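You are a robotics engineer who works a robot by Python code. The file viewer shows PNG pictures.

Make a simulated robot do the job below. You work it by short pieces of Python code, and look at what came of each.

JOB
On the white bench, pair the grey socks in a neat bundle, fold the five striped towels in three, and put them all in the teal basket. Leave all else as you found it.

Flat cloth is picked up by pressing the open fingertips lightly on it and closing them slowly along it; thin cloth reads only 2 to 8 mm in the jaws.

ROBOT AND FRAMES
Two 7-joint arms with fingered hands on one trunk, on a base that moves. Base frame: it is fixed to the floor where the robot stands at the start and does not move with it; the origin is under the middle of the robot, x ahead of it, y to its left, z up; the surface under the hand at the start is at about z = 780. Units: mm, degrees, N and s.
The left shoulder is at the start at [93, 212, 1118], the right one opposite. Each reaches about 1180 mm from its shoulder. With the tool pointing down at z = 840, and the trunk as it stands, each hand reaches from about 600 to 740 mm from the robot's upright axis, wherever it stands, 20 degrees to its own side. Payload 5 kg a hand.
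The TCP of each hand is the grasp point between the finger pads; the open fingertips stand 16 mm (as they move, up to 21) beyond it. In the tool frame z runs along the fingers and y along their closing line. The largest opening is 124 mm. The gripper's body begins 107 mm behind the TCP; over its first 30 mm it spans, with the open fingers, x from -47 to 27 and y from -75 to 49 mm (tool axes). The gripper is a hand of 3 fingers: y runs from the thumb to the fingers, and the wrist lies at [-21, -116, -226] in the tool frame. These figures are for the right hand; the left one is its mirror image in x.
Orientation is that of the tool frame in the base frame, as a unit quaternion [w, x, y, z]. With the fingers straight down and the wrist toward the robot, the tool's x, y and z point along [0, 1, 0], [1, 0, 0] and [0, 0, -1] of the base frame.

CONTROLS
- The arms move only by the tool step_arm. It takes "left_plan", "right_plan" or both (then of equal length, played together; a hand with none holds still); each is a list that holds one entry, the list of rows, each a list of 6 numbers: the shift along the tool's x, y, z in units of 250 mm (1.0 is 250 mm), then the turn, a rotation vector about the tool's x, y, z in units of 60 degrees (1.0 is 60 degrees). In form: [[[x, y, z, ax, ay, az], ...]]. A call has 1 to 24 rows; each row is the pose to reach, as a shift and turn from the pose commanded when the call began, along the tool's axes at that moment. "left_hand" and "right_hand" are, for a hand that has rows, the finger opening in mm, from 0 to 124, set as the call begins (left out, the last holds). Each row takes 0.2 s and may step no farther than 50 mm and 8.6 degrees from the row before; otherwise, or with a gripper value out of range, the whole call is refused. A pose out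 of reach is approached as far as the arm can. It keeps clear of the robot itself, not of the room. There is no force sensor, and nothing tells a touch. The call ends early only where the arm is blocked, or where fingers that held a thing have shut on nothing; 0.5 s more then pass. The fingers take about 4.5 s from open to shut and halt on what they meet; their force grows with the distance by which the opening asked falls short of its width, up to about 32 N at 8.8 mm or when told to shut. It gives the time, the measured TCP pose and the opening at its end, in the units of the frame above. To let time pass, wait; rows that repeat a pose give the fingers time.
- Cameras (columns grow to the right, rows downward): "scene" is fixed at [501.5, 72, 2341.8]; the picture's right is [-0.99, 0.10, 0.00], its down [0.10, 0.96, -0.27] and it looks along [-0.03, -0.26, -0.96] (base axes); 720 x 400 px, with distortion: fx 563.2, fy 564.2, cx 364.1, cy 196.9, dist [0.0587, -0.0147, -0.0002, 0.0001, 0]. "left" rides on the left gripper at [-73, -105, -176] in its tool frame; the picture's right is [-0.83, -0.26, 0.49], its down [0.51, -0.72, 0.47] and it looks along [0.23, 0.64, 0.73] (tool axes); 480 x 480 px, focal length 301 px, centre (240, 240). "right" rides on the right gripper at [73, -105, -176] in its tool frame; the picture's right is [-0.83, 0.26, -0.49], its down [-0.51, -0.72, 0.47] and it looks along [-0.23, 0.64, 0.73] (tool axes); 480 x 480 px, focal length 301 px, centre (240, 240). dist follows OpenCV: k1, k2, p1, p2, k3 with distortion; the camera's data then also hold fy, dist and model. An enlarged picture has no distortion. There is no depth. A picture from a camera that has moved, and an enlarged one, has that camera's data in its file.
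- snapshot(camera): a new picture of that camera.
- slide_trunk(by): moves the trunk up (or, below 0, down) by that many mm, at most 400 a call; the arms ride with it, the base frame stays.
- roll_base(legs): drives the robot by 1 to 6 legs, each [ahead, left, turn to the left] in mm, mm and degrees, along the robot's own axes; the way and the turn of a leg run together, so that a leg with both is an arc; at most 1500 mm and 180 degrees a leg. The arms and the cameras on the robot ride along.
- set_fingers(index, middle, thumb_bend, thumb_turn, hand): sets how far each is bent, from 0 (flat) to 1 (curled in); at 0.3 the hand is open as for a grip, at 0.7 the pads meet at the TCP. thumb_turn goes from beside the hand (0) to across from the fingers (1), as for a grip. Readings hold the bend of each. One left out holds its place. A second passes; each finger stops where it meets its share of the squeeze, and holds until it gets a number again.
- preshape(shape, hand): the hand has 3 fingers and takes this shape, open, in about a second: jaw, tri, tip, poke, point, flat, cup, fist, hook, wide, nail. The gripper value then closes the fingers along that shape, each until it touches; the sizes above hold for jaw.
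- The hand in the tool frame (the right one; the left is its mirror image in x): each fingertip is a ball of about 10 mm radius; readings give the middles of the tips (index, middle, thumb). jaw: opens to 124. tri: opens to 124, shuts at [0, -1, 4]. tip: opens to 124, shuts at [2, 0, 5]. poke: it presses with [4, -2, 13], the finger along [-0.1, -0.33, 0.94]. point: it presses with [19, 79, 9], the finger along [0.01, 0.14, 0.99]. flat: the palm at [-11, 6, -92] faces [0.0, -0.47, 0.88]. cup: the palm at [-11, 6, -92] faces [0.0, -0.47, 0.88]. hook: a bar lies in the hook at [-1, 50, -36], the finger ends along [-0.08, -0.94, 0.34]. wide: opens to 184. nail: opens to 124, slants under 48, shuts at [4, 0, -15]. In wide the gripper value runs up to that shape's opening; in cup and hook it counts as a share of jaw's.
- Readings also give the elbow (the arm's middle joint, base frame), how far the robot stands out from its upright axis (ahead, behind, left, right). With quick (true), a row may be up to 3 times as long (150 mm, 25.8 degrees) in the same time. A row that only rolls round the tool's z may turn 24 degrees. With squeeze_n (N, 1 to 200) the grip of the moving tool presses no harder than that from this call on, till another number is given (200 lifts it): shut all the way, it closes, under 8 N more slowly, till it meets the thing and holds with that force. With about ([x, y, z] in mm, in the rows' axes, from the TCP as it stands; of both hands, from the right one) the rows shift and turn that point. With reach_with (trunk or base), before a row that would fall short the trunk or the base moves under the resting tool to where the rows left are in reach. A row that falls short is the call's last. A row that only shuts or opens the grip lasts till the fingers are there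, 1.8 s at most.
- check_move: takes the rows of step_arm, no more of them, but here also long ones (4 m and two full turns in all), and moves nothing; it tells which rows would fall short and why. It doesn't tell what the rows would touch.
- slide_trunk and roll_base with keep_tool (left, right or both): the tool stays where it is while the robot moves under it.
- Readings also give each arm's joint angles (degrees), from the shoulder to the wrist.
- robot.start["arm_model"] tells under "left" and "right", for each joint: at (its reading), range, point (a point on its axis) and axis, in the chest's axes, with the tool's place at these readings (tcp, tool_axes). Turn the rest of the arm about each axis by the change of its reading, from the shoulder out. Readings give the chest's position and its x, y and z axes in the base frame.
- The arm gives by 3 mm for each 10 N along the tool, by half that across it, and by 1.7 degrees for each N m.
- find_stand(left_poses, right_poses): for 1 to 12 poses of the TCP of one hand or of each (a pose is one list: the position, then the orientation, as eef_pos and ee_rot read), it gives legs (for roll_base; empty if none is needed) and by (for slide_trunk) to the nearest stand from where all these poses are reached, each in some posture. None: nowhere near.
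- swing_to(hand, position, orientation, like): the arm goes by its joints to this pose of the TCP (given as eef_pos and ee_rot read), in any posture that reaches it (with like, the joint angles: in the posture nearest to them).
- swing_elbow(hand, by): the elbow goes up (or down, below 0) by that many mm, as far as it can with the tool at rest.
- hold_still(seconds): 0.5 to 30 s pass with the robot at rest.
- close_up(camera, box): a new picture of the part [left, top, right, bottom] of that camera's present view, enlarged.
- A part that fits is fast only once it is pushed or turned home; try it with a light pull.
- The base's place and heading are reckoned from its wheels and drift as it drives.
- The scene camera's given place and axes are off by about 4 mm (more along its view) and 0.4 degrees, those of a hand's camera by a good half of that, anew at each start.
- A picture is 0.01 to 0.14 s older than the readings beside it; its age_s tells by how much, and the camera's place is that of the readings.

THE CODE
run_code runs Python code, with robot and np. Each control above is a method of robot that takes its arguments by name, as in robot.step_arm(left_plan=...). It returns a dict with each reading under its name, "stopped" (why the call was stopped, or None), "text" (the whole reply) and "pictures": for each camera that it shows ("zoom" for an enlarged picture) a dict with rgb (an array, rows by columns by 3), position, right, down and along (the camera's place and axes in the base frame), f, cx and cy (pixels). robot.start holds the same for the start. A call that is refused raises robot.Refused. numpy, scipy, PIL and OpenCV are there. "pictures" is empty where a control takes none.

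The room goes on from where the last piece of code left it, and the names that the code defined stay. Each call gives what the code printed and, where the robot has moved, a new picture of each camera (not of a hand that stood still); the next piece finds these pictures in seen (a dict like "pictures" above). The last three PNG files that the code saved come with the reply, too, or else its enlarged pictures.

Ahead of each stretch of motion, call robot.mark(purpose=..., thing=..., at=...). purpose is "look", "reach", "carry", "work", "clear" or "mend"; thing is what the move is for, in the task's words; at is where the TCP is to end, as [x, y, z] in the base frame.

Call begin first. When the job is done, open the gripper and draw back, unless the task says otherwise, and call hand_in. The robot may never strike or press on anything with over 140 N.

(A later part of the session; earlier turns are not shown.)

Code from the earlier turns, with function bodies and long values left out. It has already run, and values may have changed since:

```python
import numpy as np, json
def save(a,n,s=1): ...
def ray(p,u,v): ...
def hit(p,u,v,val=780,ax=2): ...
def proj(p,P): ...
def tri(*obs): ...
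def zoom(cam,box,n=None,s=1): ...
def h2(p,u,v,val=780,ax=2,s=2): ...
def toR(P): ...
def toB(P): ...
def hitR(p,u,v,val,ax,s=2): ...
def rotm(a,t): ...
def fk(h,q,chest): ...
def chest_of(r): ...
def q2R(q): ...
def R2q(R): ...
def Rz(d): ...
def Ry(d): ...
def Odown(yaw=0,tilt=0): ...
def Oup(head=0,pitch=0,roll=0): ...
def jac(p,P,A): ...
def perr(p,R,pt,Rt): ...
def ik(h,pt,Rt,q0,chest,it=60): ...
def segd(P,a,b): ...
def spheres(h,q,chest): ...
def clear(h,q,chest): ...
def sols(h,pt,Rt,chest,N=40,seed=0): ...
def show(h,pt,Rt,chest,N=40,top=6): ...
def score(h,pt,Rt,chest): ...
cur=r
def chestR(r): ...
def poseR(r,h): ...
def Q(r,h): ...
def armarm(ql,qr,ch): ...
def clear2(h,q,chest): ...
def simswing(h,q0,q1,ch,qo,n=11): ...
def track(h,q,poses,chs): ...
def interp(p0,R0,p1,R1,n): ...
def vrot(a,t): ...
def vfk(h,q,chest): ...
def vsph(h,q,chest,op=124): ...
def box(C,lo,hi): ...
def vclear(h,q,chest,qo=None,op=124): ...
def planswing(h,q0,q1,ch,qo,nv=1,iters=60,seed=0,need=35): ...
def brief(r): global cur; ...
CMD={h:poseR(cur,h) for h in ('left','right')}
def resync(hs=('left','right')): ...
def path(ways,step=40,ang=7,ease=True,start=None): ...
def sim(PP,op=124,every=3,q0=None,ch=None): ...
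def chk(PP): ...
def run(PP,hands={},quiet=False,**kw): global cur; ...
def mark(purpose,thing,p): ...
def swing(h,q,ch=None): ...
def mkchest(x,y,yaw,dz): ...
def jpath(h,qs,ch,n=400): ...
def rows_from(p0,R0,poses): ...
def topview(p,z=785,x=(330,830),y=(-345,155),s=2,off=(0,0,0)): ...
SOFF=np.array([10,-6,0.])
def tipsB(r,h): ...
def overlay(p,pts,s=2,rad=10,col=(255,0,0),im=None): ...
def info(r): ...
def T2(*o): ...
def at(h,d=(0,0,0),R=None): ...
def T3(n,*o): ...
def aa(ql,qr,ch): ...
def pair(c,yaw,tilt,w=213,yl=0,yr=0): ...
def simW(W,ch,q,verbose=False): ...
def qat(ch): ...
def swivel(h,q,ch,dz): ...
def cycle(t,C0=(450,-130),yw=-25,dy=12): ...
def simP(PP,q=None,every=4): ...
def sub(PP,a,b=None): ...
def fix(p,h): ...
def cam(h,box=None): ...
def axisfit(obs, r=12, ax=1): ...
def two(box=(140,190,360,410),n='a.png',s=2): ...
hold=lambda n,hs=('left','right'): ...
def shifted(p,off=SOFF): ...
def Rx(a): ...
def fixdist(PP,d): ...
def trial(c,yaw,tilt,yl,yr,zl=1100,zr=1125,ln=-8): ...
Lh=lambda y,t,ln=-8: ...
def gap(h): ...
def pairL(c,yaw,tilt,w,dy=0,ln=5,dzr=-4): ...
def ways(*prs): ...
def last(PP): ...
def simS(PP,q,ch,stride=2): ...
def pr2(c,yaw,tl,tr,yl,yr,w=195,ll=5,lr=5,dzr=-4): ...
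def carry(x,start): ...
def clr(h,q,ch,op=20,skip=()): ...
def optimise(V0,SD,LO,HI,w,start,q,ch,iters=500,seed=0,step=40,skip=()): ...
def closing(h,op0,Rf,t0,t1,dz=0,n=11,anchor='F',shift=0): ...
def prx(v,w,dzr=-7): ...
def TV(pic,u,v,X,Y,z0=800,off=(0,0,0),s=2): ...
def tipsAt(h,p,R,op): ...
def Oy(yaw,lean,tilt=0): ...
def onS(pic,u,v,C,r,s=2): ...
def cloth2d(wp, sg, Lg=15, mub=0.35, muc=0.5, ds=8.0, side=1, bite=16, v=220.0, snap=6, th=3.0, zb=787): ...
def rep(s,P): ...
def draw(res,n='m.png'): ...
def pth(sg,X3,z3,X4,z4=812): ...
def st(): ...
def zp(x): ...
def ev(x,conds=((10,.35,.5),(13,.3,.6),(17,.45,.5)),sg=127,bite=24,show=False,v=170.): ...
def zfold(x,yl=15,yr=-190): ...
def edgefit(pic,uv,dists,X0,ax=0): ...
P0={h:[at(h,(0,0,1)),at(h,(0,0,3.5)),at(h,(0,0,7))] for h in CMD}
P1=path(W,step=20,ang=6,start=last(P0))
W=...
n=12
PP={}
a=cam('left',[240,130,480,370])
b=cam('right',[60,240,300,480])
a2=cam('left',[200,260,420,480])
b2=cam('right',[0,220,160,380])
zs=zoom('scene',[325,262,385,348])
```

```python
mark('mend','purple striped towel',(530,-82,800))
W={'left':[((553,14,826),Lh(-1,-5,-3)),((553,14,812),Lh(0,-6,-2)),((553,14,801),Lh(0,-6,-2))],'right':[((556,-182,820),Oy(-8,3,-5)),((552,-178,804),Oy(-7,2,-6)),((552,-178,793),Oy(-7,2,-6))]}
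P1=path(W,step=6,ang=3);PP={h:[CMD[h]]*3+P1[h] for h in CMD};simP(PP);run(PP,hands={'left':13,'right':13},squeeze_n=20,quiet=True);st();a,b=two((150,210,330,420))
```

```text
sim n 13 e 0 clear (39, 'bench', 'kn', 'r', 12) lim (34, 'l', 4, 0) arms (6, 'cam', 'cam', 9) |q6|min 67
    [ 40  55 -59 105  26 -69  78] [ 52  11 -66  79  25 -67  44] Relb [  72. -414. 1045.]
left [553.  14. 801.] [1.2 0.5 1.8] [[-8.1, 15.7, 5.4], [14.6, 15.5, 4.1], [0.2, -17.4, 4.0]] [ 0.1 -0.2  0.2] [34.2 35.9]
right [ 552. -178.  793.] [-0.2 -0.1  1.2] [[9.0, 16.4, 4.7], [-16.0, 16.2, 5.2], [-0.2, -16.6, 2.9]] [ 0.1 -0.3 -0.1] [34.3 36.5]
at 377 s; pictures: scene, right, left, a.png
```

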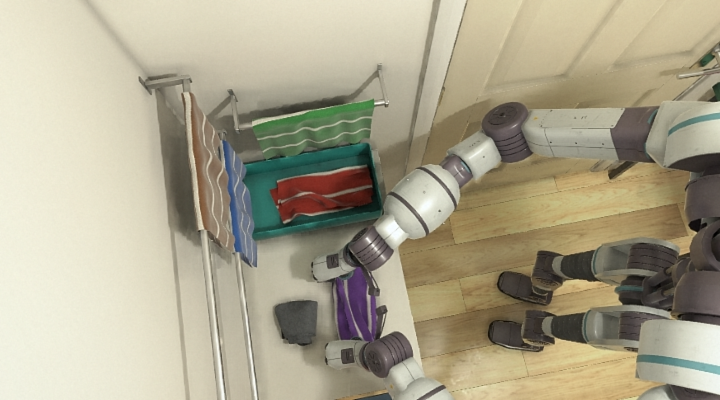

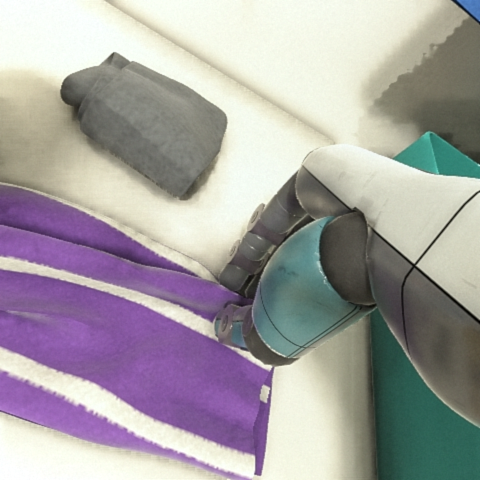

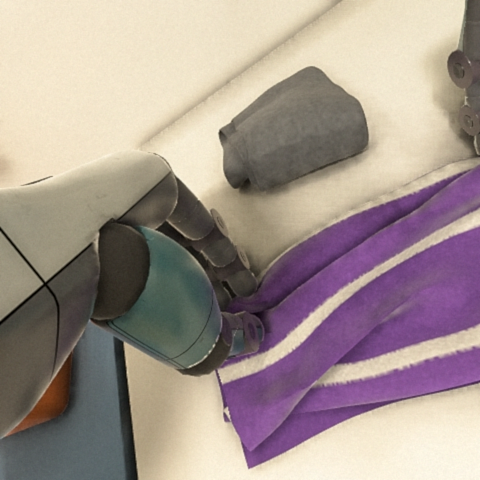

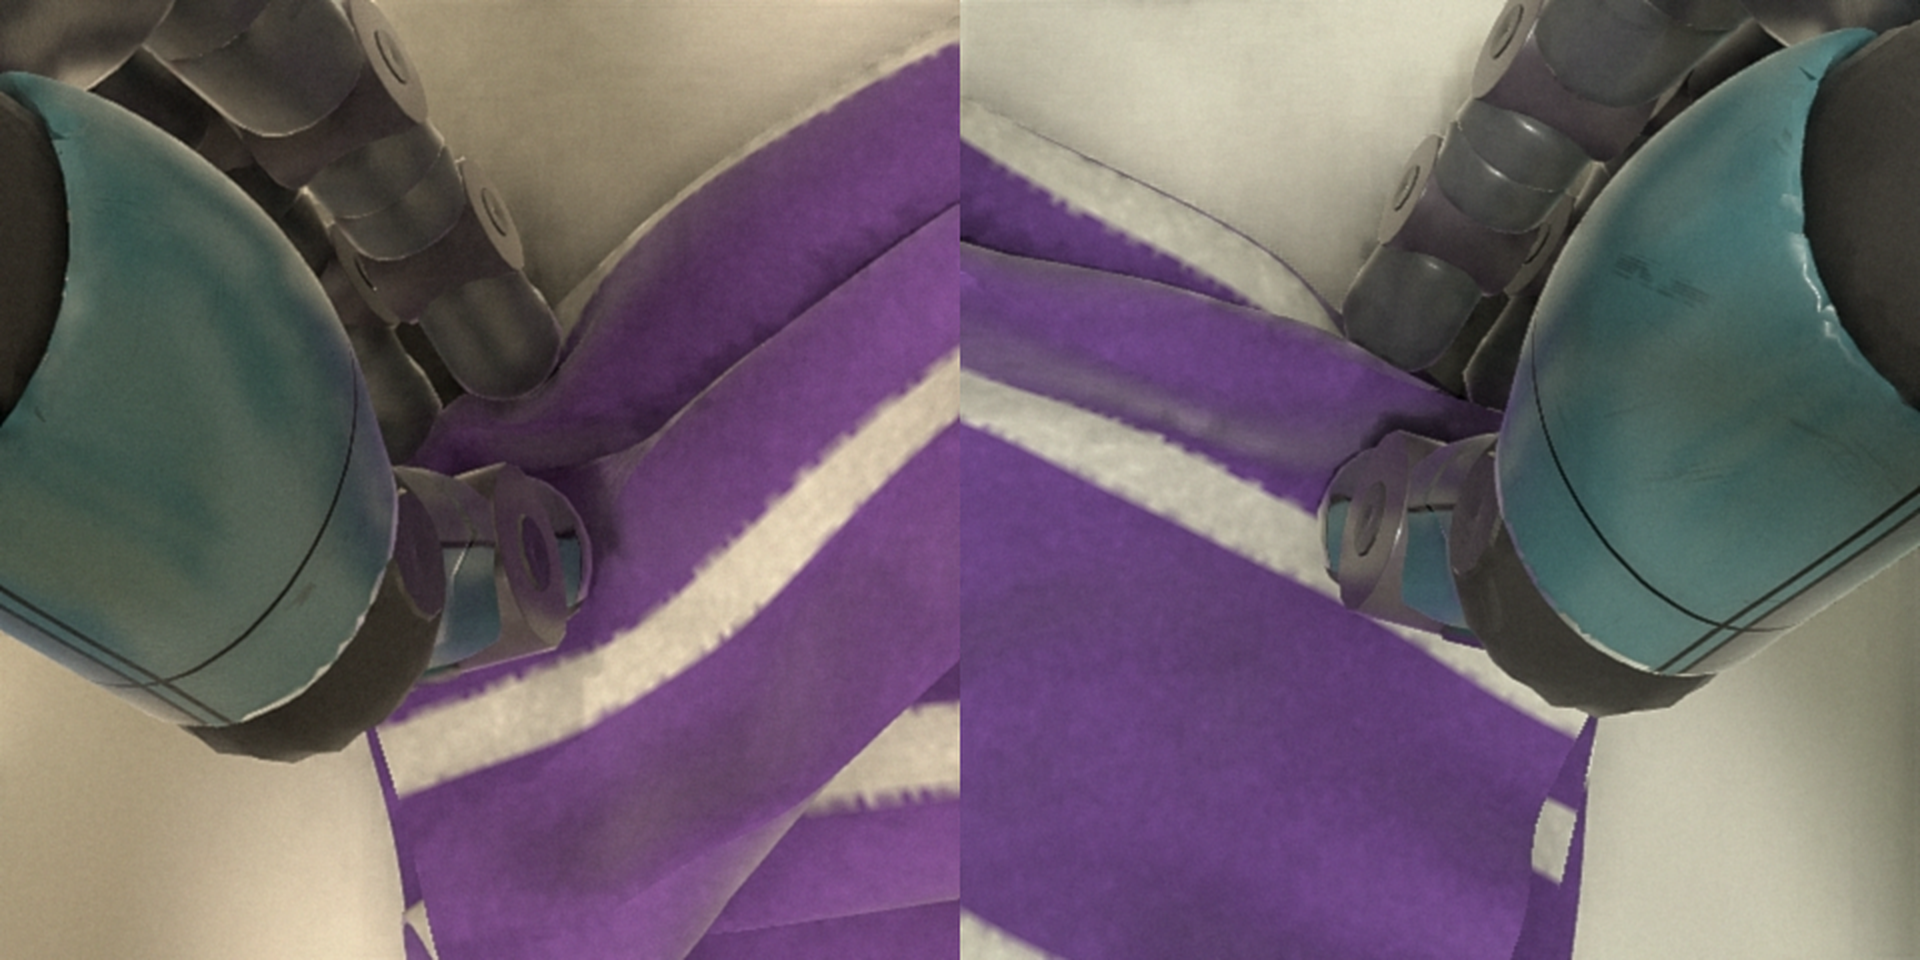

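```python
def opening(h,op0,op1,Rf,t0,t1,n,anchor='F',dz=0):
    p,R=CMD[h];s=1 if anchor=='F' else -1;A=p+R@np.array([0,s*(op0/2+10),4.5])+[0,0,dz];out=[]
    for k in range(1,n+1):
        f=k/n;Rk=Rf(t0+(t1-t0)*f);out.append((A-Rk@np.array([0,s*((op0+(op1-op0)*f)/2+10),4.5]),Rk))
    return out
PP={'left':opening('left',13,46,lambda t:Lh(0,t,-2),-6,-3.5,6,dz=-.5),'right':opening('right',13,46,lambda t:Oy(-7,2,t),-6,-3,6,dz=-1)}
run(PP,hands={'left':46,'right':46},quiet=True);st();a,b=two((130,200,370,440))
```

```text
left [536.3  14.  800.8] [0.7 0.6 1.1] [[-8.5, 26.8, 3.7], [14.5, 30.1, 2.4], [-0.9, -10.9, 0.2]] [ 0.2 -0.2  0.1] [38.6 43.9]
right [ 535.3 -176.   792. ] [ 0.7 -0.2  2. ] [[8.6, 32.0, 3.9], [-14.9, 31.8, 5.3], [-0.8, -30.5, 3.2]] [ 0.  -0.2 -0.1] [63.2 63.9]
at 379 s; pictures: scene, right, left, a.png
```

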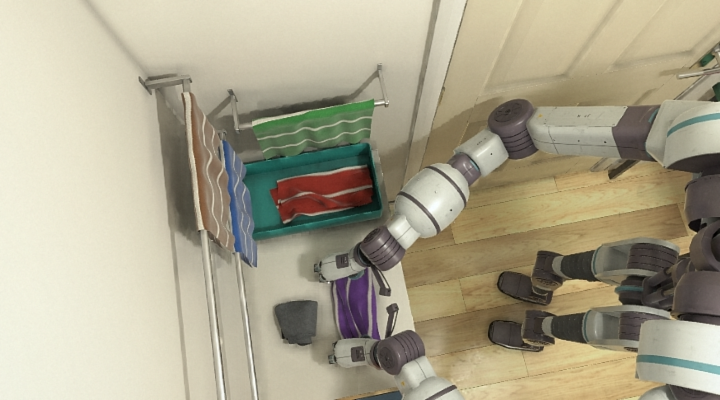

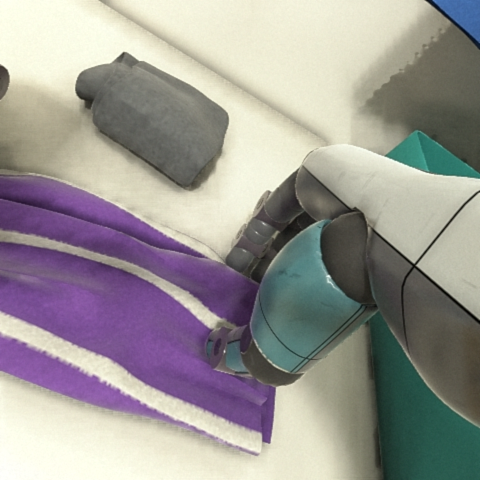

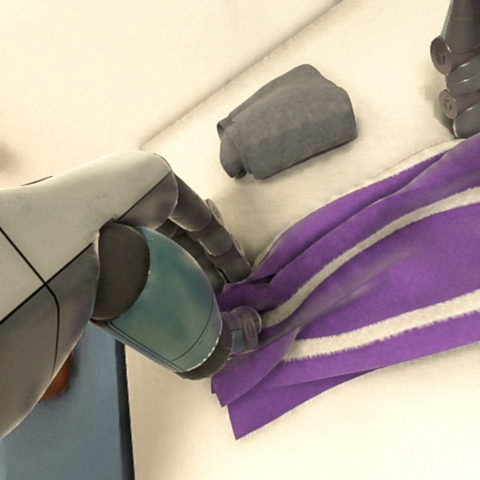

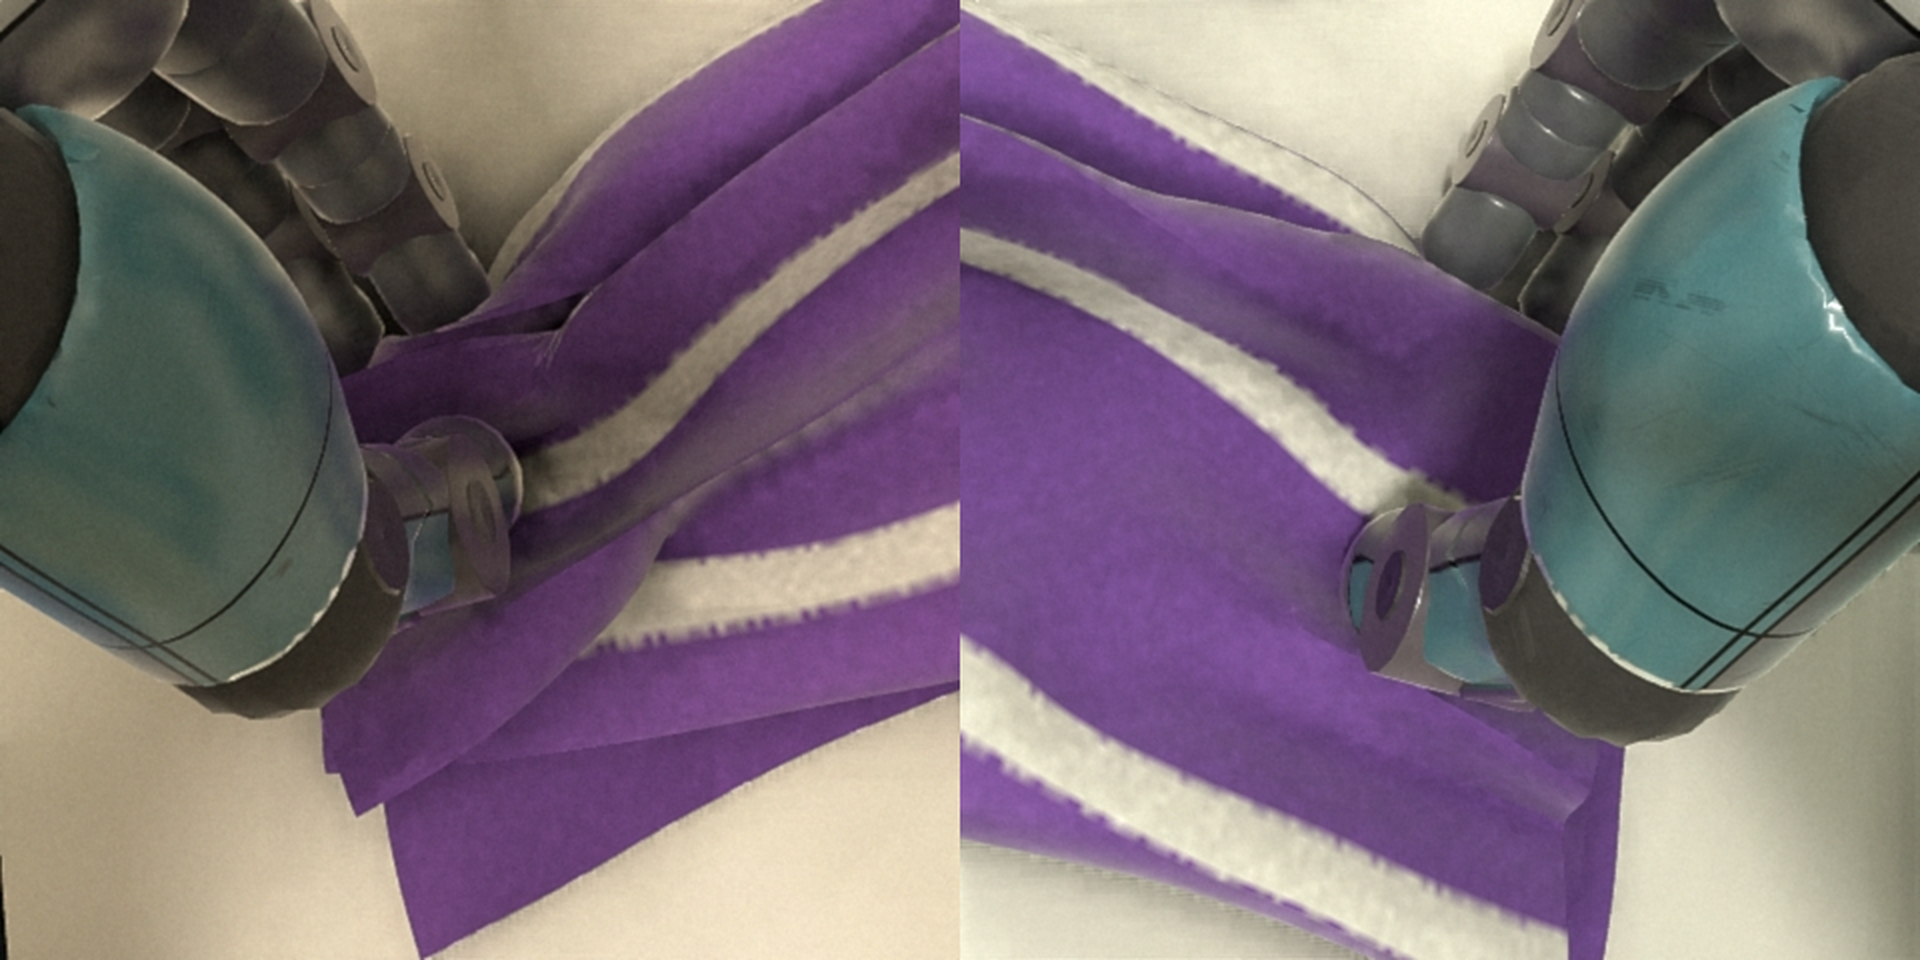

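```python
W={'left':[((538,14,810),Lh(-1,-3,-2)),((547,14,812),Lh(-2,-2,-2)),((548,14,808),Lh(-2,-2,-2))],'right':[((537,-176,801),Oy(-8,2,-3)),((546,-178,804),Oy(-9,2,-2)),((546,-179,800),Oy(-9,2,-2))]}
PP=path(W,step=4,ang=3);simP(PP);run(PP,hands={'left':28,'right':32},squeeze_n=20,quiet=True);st();a,b=two((130,200,370,440))
a0=cam('left');b0=cam('right');save(np.hstack([topview(a0,797,x=(430,630),y=(-120,80),s=4),topview(b0,789,x=(430,630),y=(-260,-60),s=4)]),'t.png')
```

```text
sim n 8 e 0 clear (42, 'bench', 'kn', 'r', 0) lim (35, 'l', 4, 0) arms (3, 'cam', 'cam', 0) |q6|min 66
    [ 39  56 -58 108  21 -68  79] [ 51  13 -66  83  19 -66  49] Relb [  57. -422. 1037.]
left [548.  14. 808.] [ 0.1 -0.4 -0.1] [[-8.0, 25.6, 4.6], [15.1, 25.2, 5.6], [-0.2, -15.2, 2.6]] [ 0.2 -0.  -0.1] [41.6 43.3]
right [ 546. -179.  800.] [ 0.1 -0.1  1.2] [[8.9, 25.6, 4.8], [-14.4, 24.5, 5.2], [-0.2, -27.2, 2.7]] [-0.1  0.   0.3] [53.6 53.7]
at 382 s; pictures: scene, right, left, a.png, t.png
```

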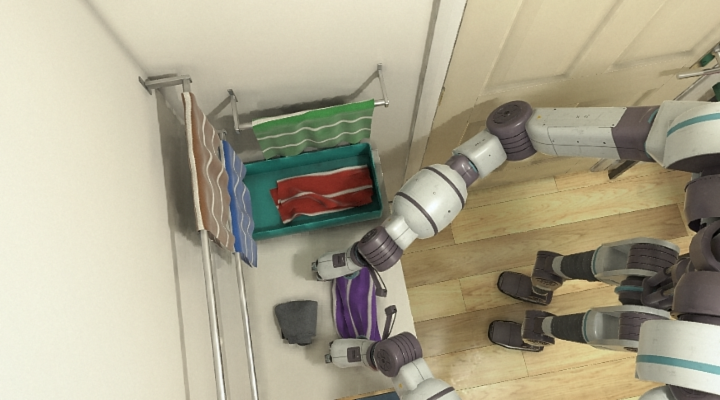

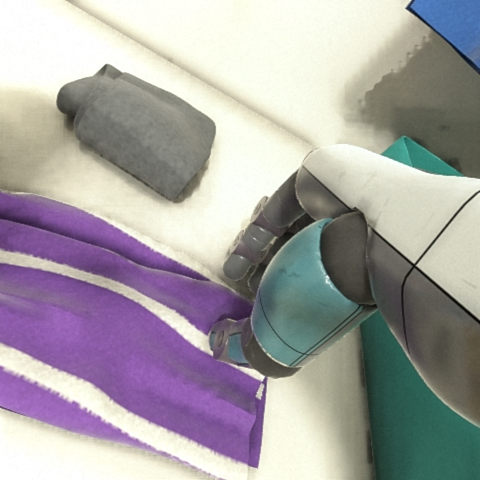

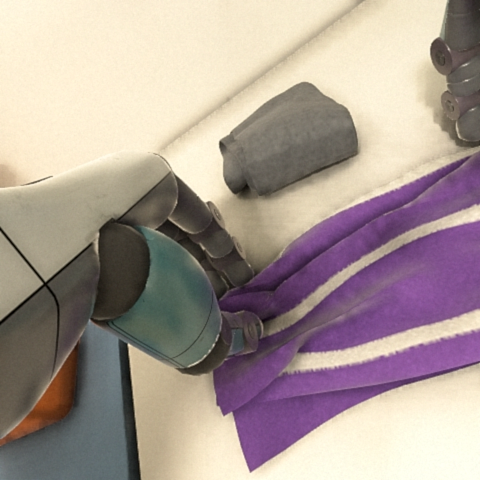

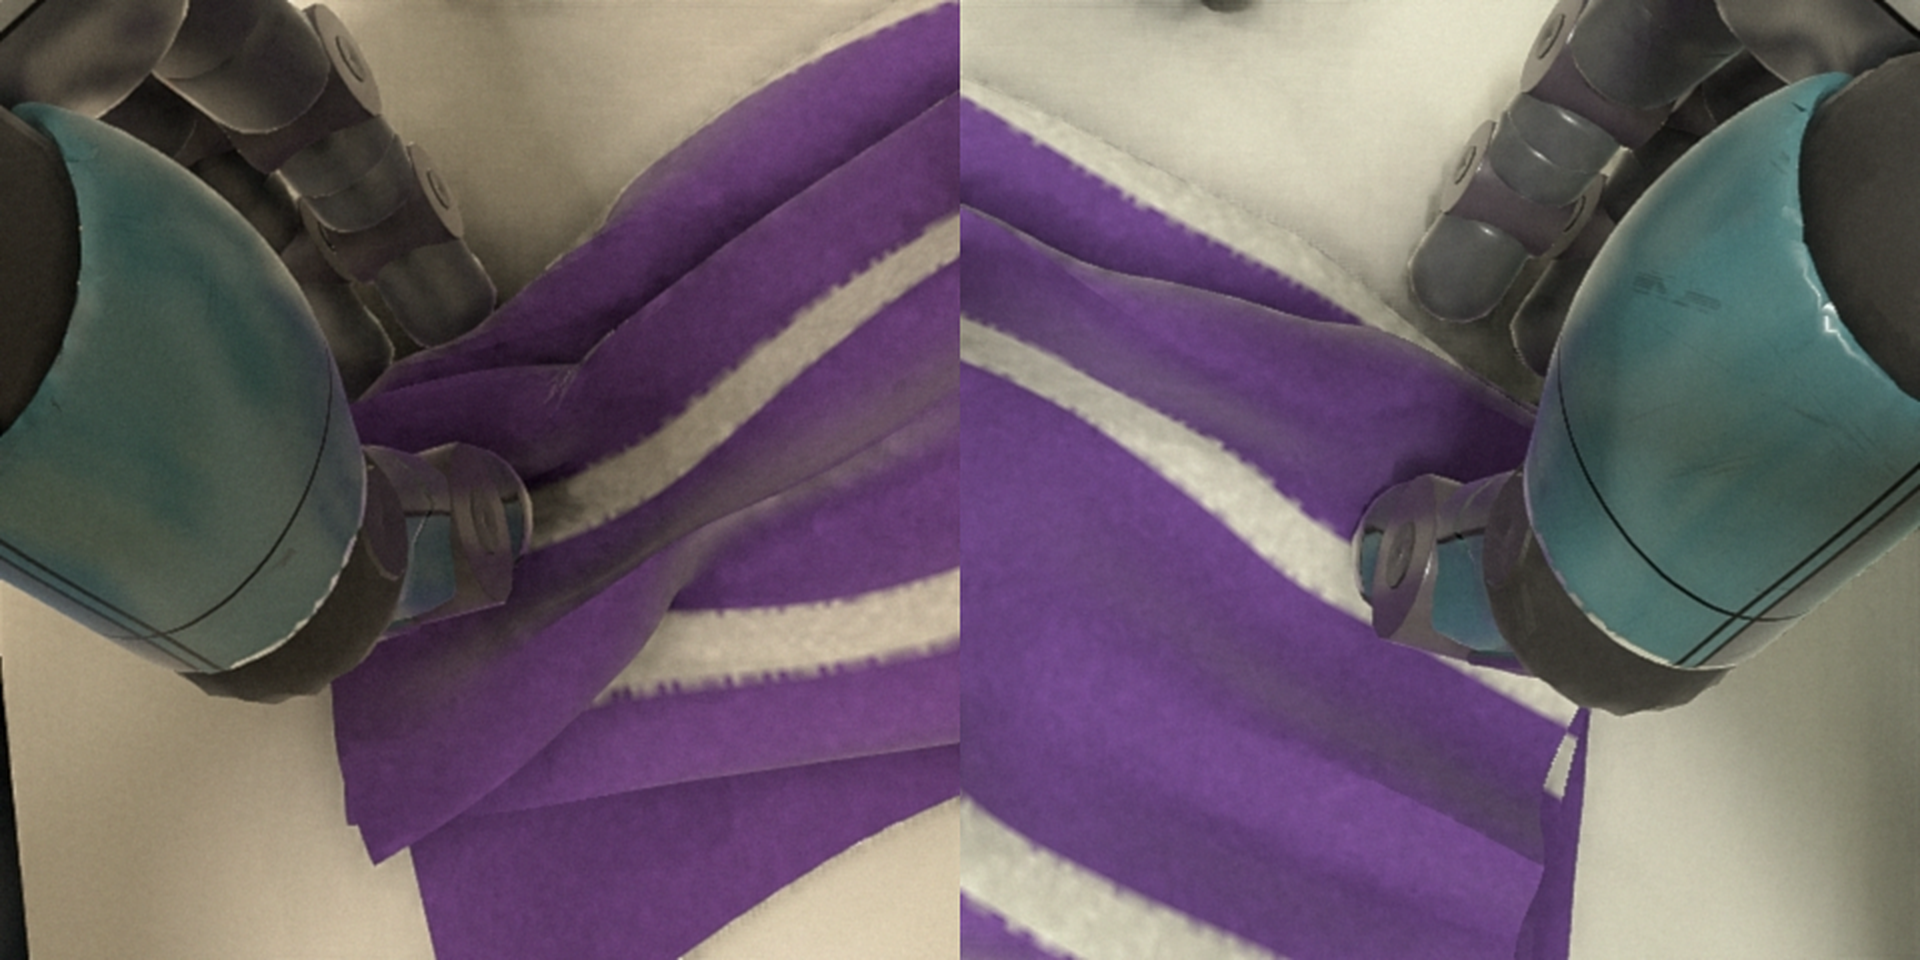

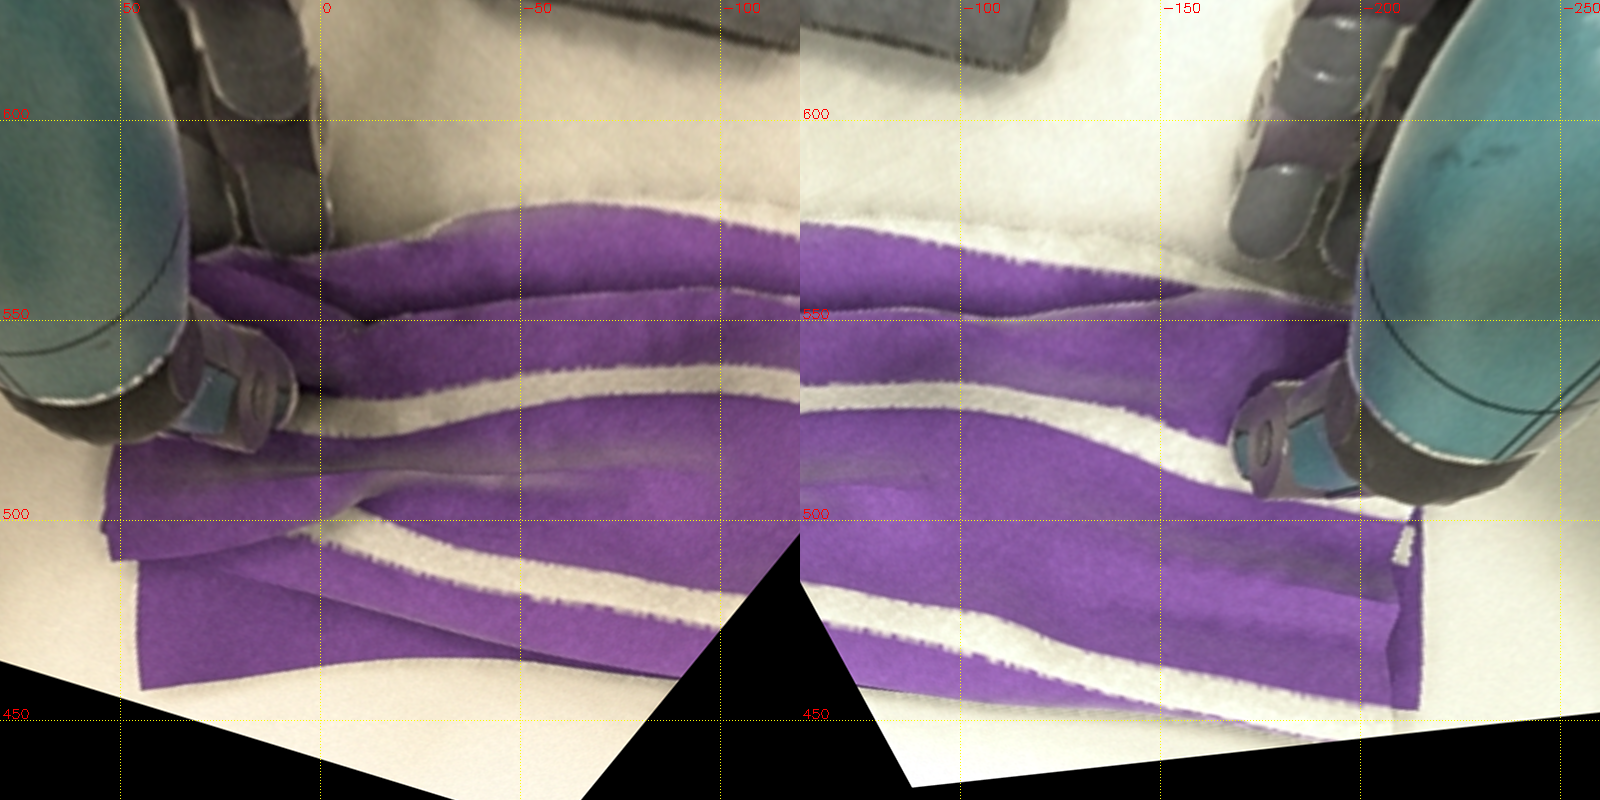

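```python
print(cur['text'])
a=cam('left',[200,290,300,390]);b=cam('right',[190,300,290,400]);save(np.hstack([a['rgb'],b['rgb']]),'a.png',2)
```

```text
time_s: 381.6
left_eef_pos: [545.3, 56.6, 807.9]
left_ee_rot: [0.0, 0.692, 0.721, -0.023]
left_opening: 23.3
left_shape: jaw
left_bend: [0.6, 0.6, 0.66, 1.0]
left_fingertips: [[-8.0, 25.6, 4.6], [15.1, 25.2, 5.6], [-0.2, -15.2, 2.6]]
left_joint angles: [38.5, 55.6, -58.1, 108.1, 20.5, -68.5, 78.9]
left_elbow: [236.0, 465.1, 1131.0]
right_eef_pos: [558.5, -135.7, 801.2]
right_ee_rot: [-0.024, 0.732, 0.681, 0.0]
right_opening: 31.9
right_shape: jaw
right_bend: [0.59, 0.6, 0.59, 1.0]
right_fingertips: [[8.9, 25.6, 4.8], [-14.4, 24.5, 5.2], [-0.2, -27.2, 2.7]]
right_joint angles: [50.5, 13.1, -65.8, 83.5, 19.4, -66.4, 48.4]
right_elbow: [90.1, -416.0, 1037.0]
left joints allow a turn about the tool's z of: [230.0, -50.0]
right joints allow a turn about the tool's z of: [80.0, -130.0]
trunk travel left (down, up): [-559.0, 5.0]
robot x, y, heading: [-129.4, -28.3, -20.1]
stands out: [770.0, 260.0, 680.0, 380.0]
chest position: [-141.2, -25.0, 1378.0]
chest axes: [[0.9303, -0.3401, -0.1375], [0.3433, 0.9392, 0.0], [0.1291, -0.0472, 0.9905]]
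at 382 s; pictures: a.png
```

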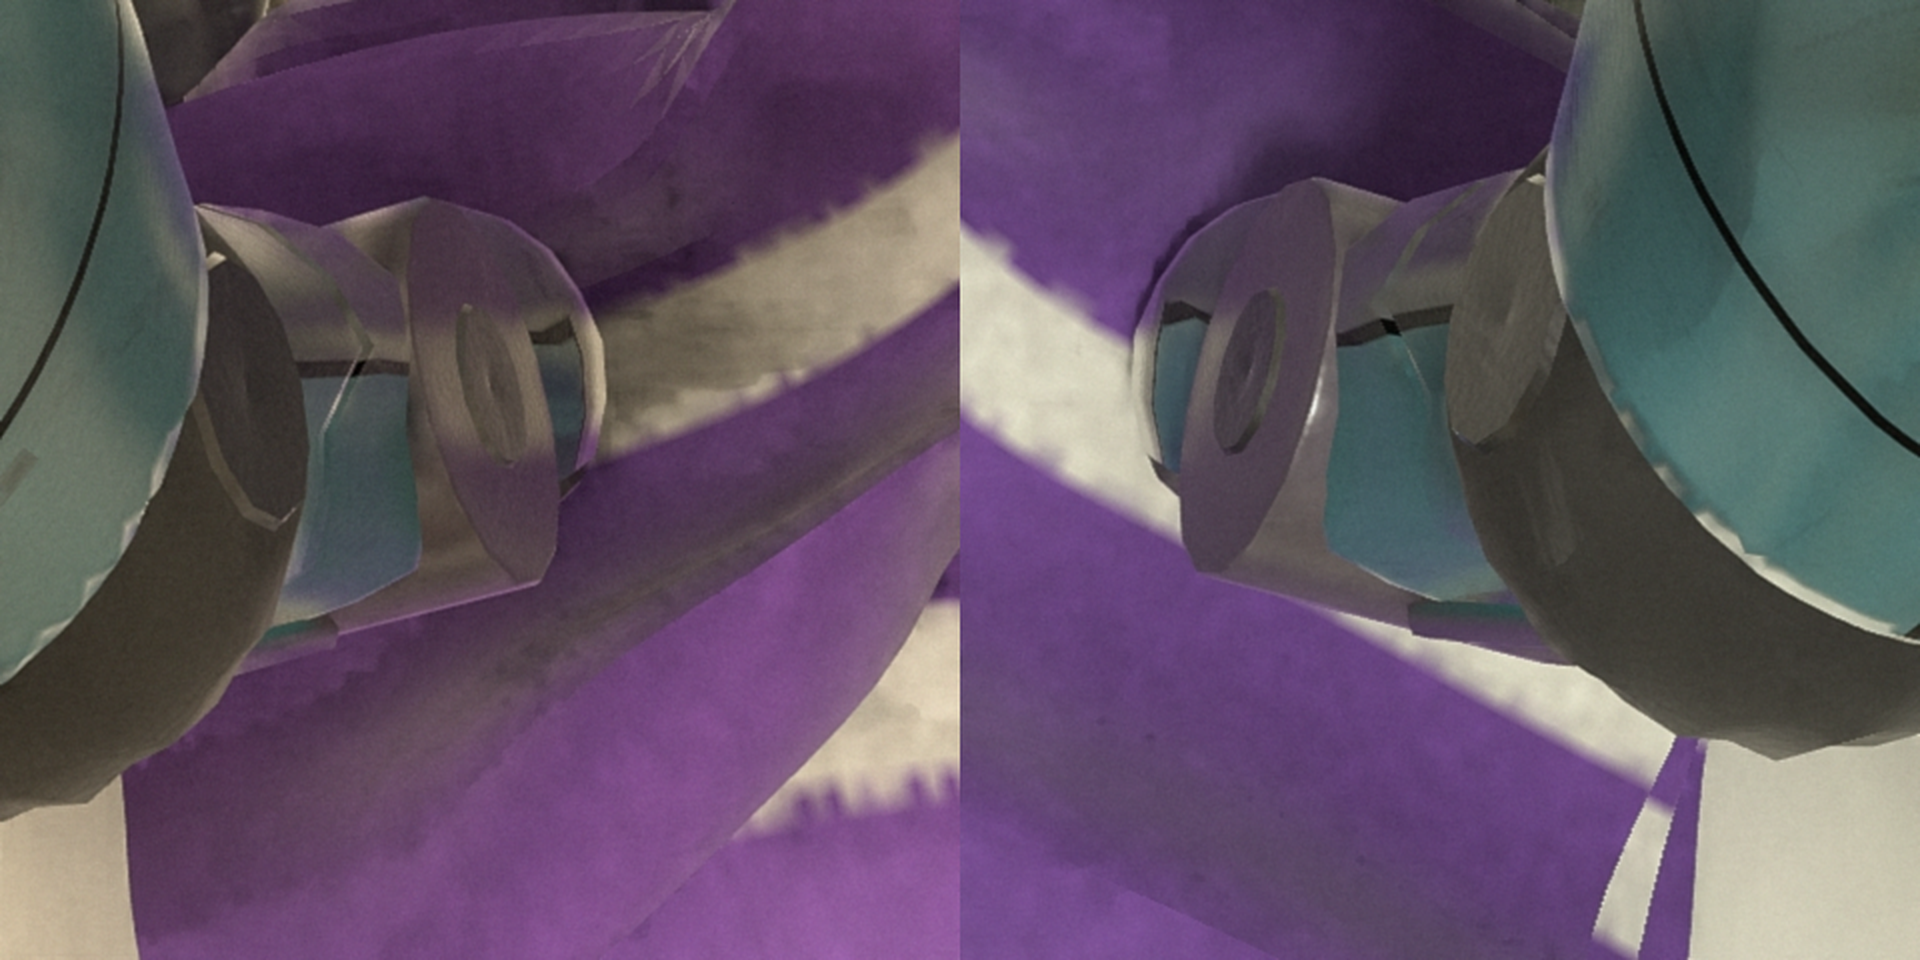

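```python
W={'left':[((549,14,811),Lh(-3,-2,-2)),((550,14,809),Lh(-3,-2,-2))],'right':[((545,-179,801),Oy(-10,2,-1.5)),((545,-179,800),Oy(-10,2,-1.5))]}
run(path(W,step=2),hands={'left':36,'right':32},quiet=True);st()
run(path({'left':[((550,14,801),Lh(-3,-2.5,-2))],'right':[((545,-179,792),Oy(-10,2,-1.5))]},step=5),quiet=True);st()
PP={'left':closing('left',36,lambda t:Lh(-3,t,-2),-2.5,-3.5,n=8,anchor='T'),'right':closing('right',32,lambda t:Oy(-10,2,t),-1.5,-2.5,n=8,anchor='T')}
PP={h:PP[h]+[PP[h][-1]]*2 for h in PP}
run(PP,hands={'left':0,'right':0},squeeze_n=7,quiet=True);st();a,b=two((130,200,350,430))
```

```text
left [550.  14. 809.] [-0.  -0.1 -0.4] [[-8.6, 28.2, 4.7], [15.5, 27.2, 4.9], [0.2, -28.9, 3.9]] [ 0.2 -0.   0.1] [57.8 58.2]
right [ 545. -179.  800.] [ 0.  -0.4  1.4] [[8.9, 25.6, 4.8], [-14.4, 24.5, 5.2], [-0.2, -27.2, 2.7]] [-0.1  0.1  0.3] [53.6 53.7]
left [550.  14. 801.] [0.4 0.1 0.5] [[-8.6, 28.2, 4.7], [15.5, 27.2, 4.9], [0.2, -28.9, 3.9]] [ 0.2 -0.1  0.1] [57.8 58.2]
right [ 545. -179.  792.] [ 0.1 -0.4  1.6] [[8.9, 25.6, 4.8], [-14.4, 24.5, 5.2], [-0.2, -27.2, 2.7]] [-0.   0.1  0.3] [53.6 53.7]
left [535.1  14.8 801.4] [1.2 0.3 0.9] [[-9.0, 8.1, 4.5], [14.9, 7.3, 5.6], [-1.3, -14.6, 4.5]] [ 0.2 -0.2  0.1] [24.  27.3]
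right [ 532.3 -176.8  792.1] [ 0.3 -0.1  2.4] [[8.9, 5.2, 5.7], [-15.2, 6.1, 5.1], [-1.7, -15.3, 3.8]] [ 0.1 -0.1  0.3] [23.2 25.3]
at 388 s; pictures: scene, right, left, a.png
```

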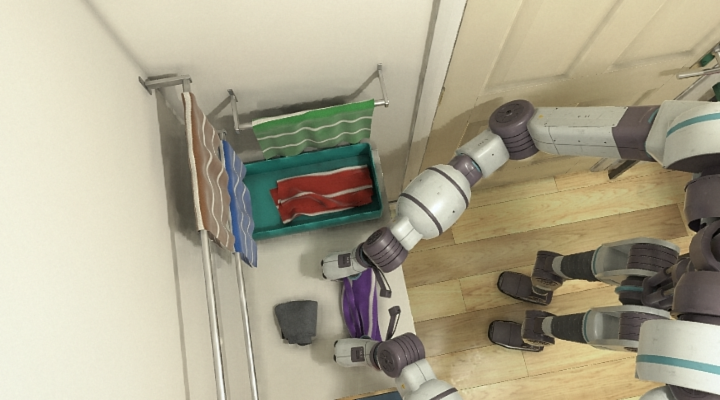

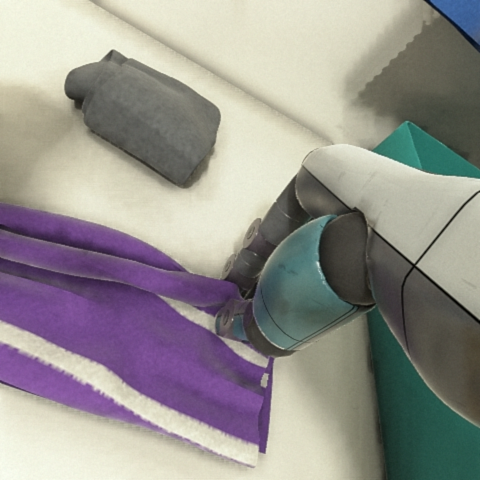

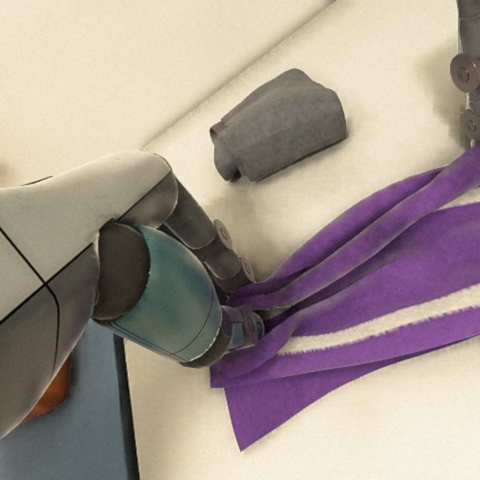

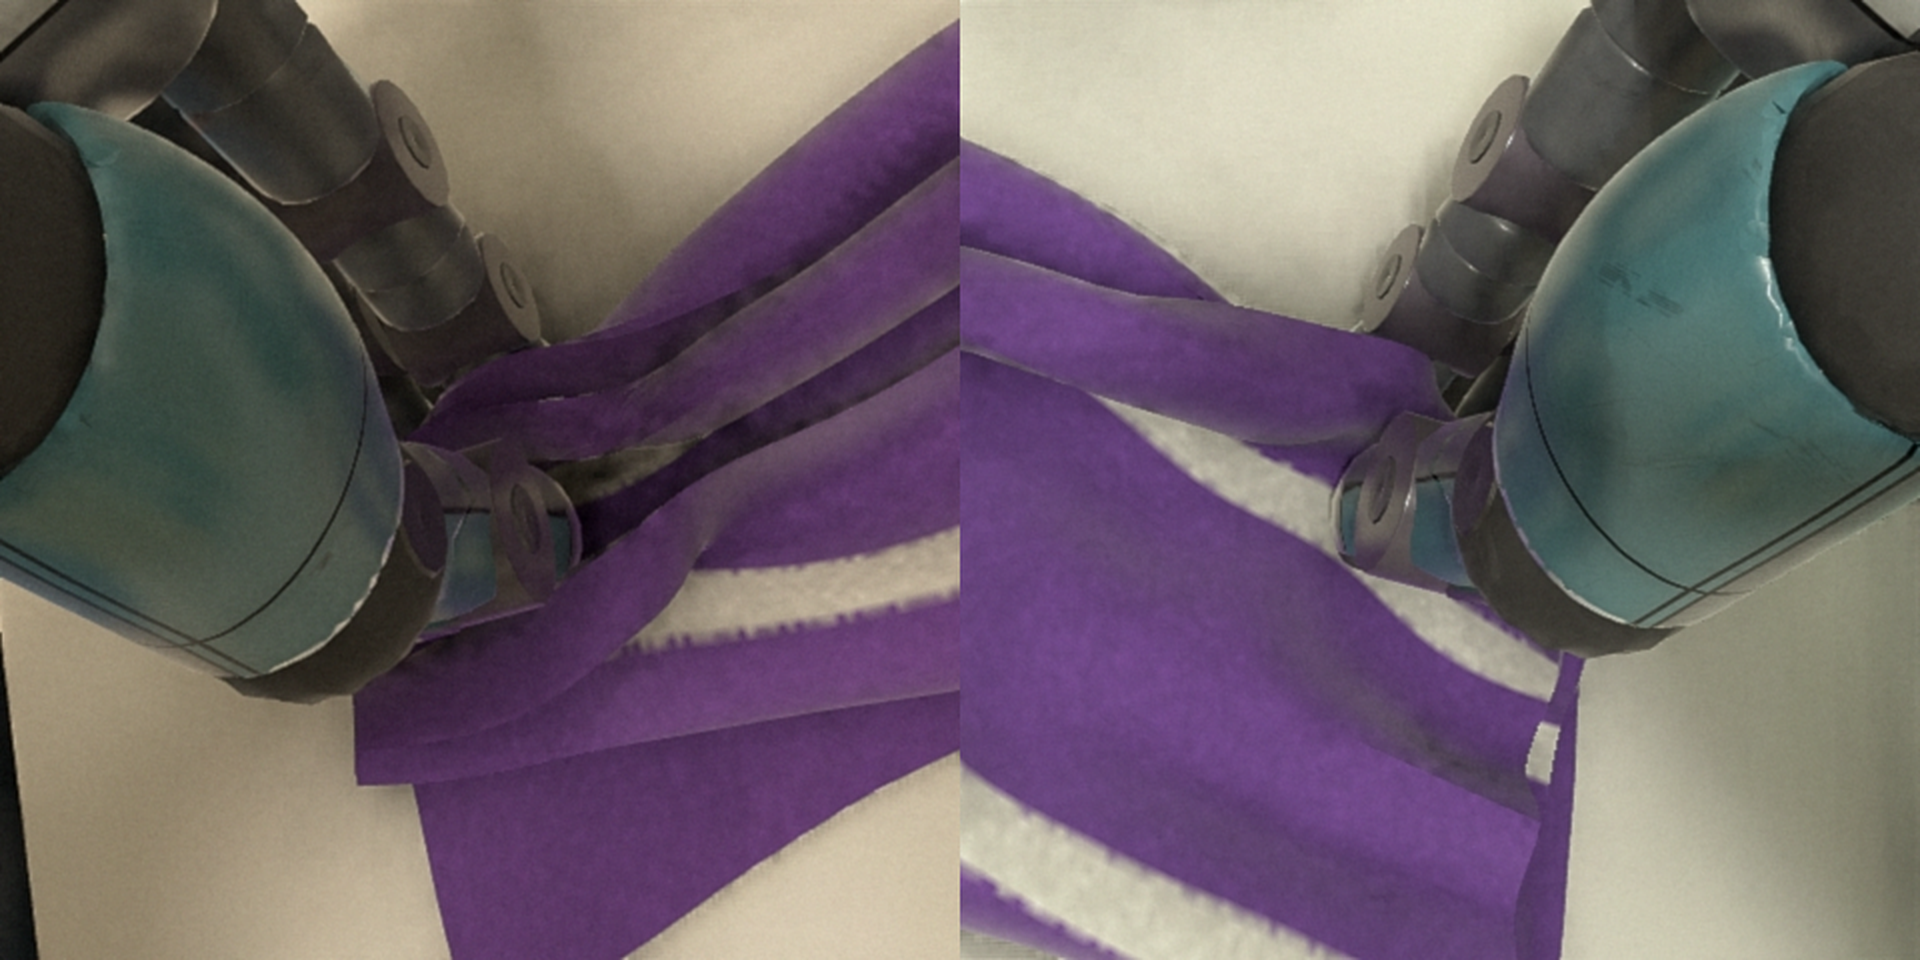

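```python
W={'left':[((533,15,822),Lh(-4,-1,-3)),((535,17,875),Lh(-5,3,-4)),((575,18,925),Lh(-6,8,-5))],'right':[((530,-177,814),Oy(-11,3,0)),((532,-178,868),Oy(-14,5,4)),((572,-178,918),Oy(-16,7,9))]}
P0={h:[at(h,(0,0,1)),at(h,(0,0,3.5)),at(h,(0,0,7))] for h in CMD};P1=path(W,step=20,ang=6,start=last(P0));PP={h:P0[h]+P1[h] for h in CMD};simP(PP)
run(PP,hands={'left':0,'right':0},squeeze_n=14,quiet=True);st();a,b=two((130,200,400,470))
zs=zoom('scene',[280,240,380,370],'s.png',2)
```

```text
sim n 12 e 0 clear (36, 'wallY', 'elbow', 'r', 7) lim (25, 'l', 4, 8) arms (6, 'cam', 'cam', 0) |q6|min 67
    [ 41  63 -55 118  18 -67  80] [ 52  14 -62  94  11 -71  60] Relb [  59. -434. 1046.]
left [575.  18. 925.] [ 0.2  0.  -0.2] [[-9.8, 7.3, 5.7], [16.2, 7.1, 4.5], [-1.0, -13.6, 4.4]] [-0.1  0.2  0.1] [22.7 26.9]
right [ 572. -178.  918.] [ 0.4 -0.2  0.7] [[9.5, 4.6, 5.8], [-14.6, 5.8, 5.1], [-1.7, -15.3, 3.8]] [-0.3 -0.2  0.1] [22.9 24.8]
at 392 s; pictures: scene, right, left, a.png, s.png
```

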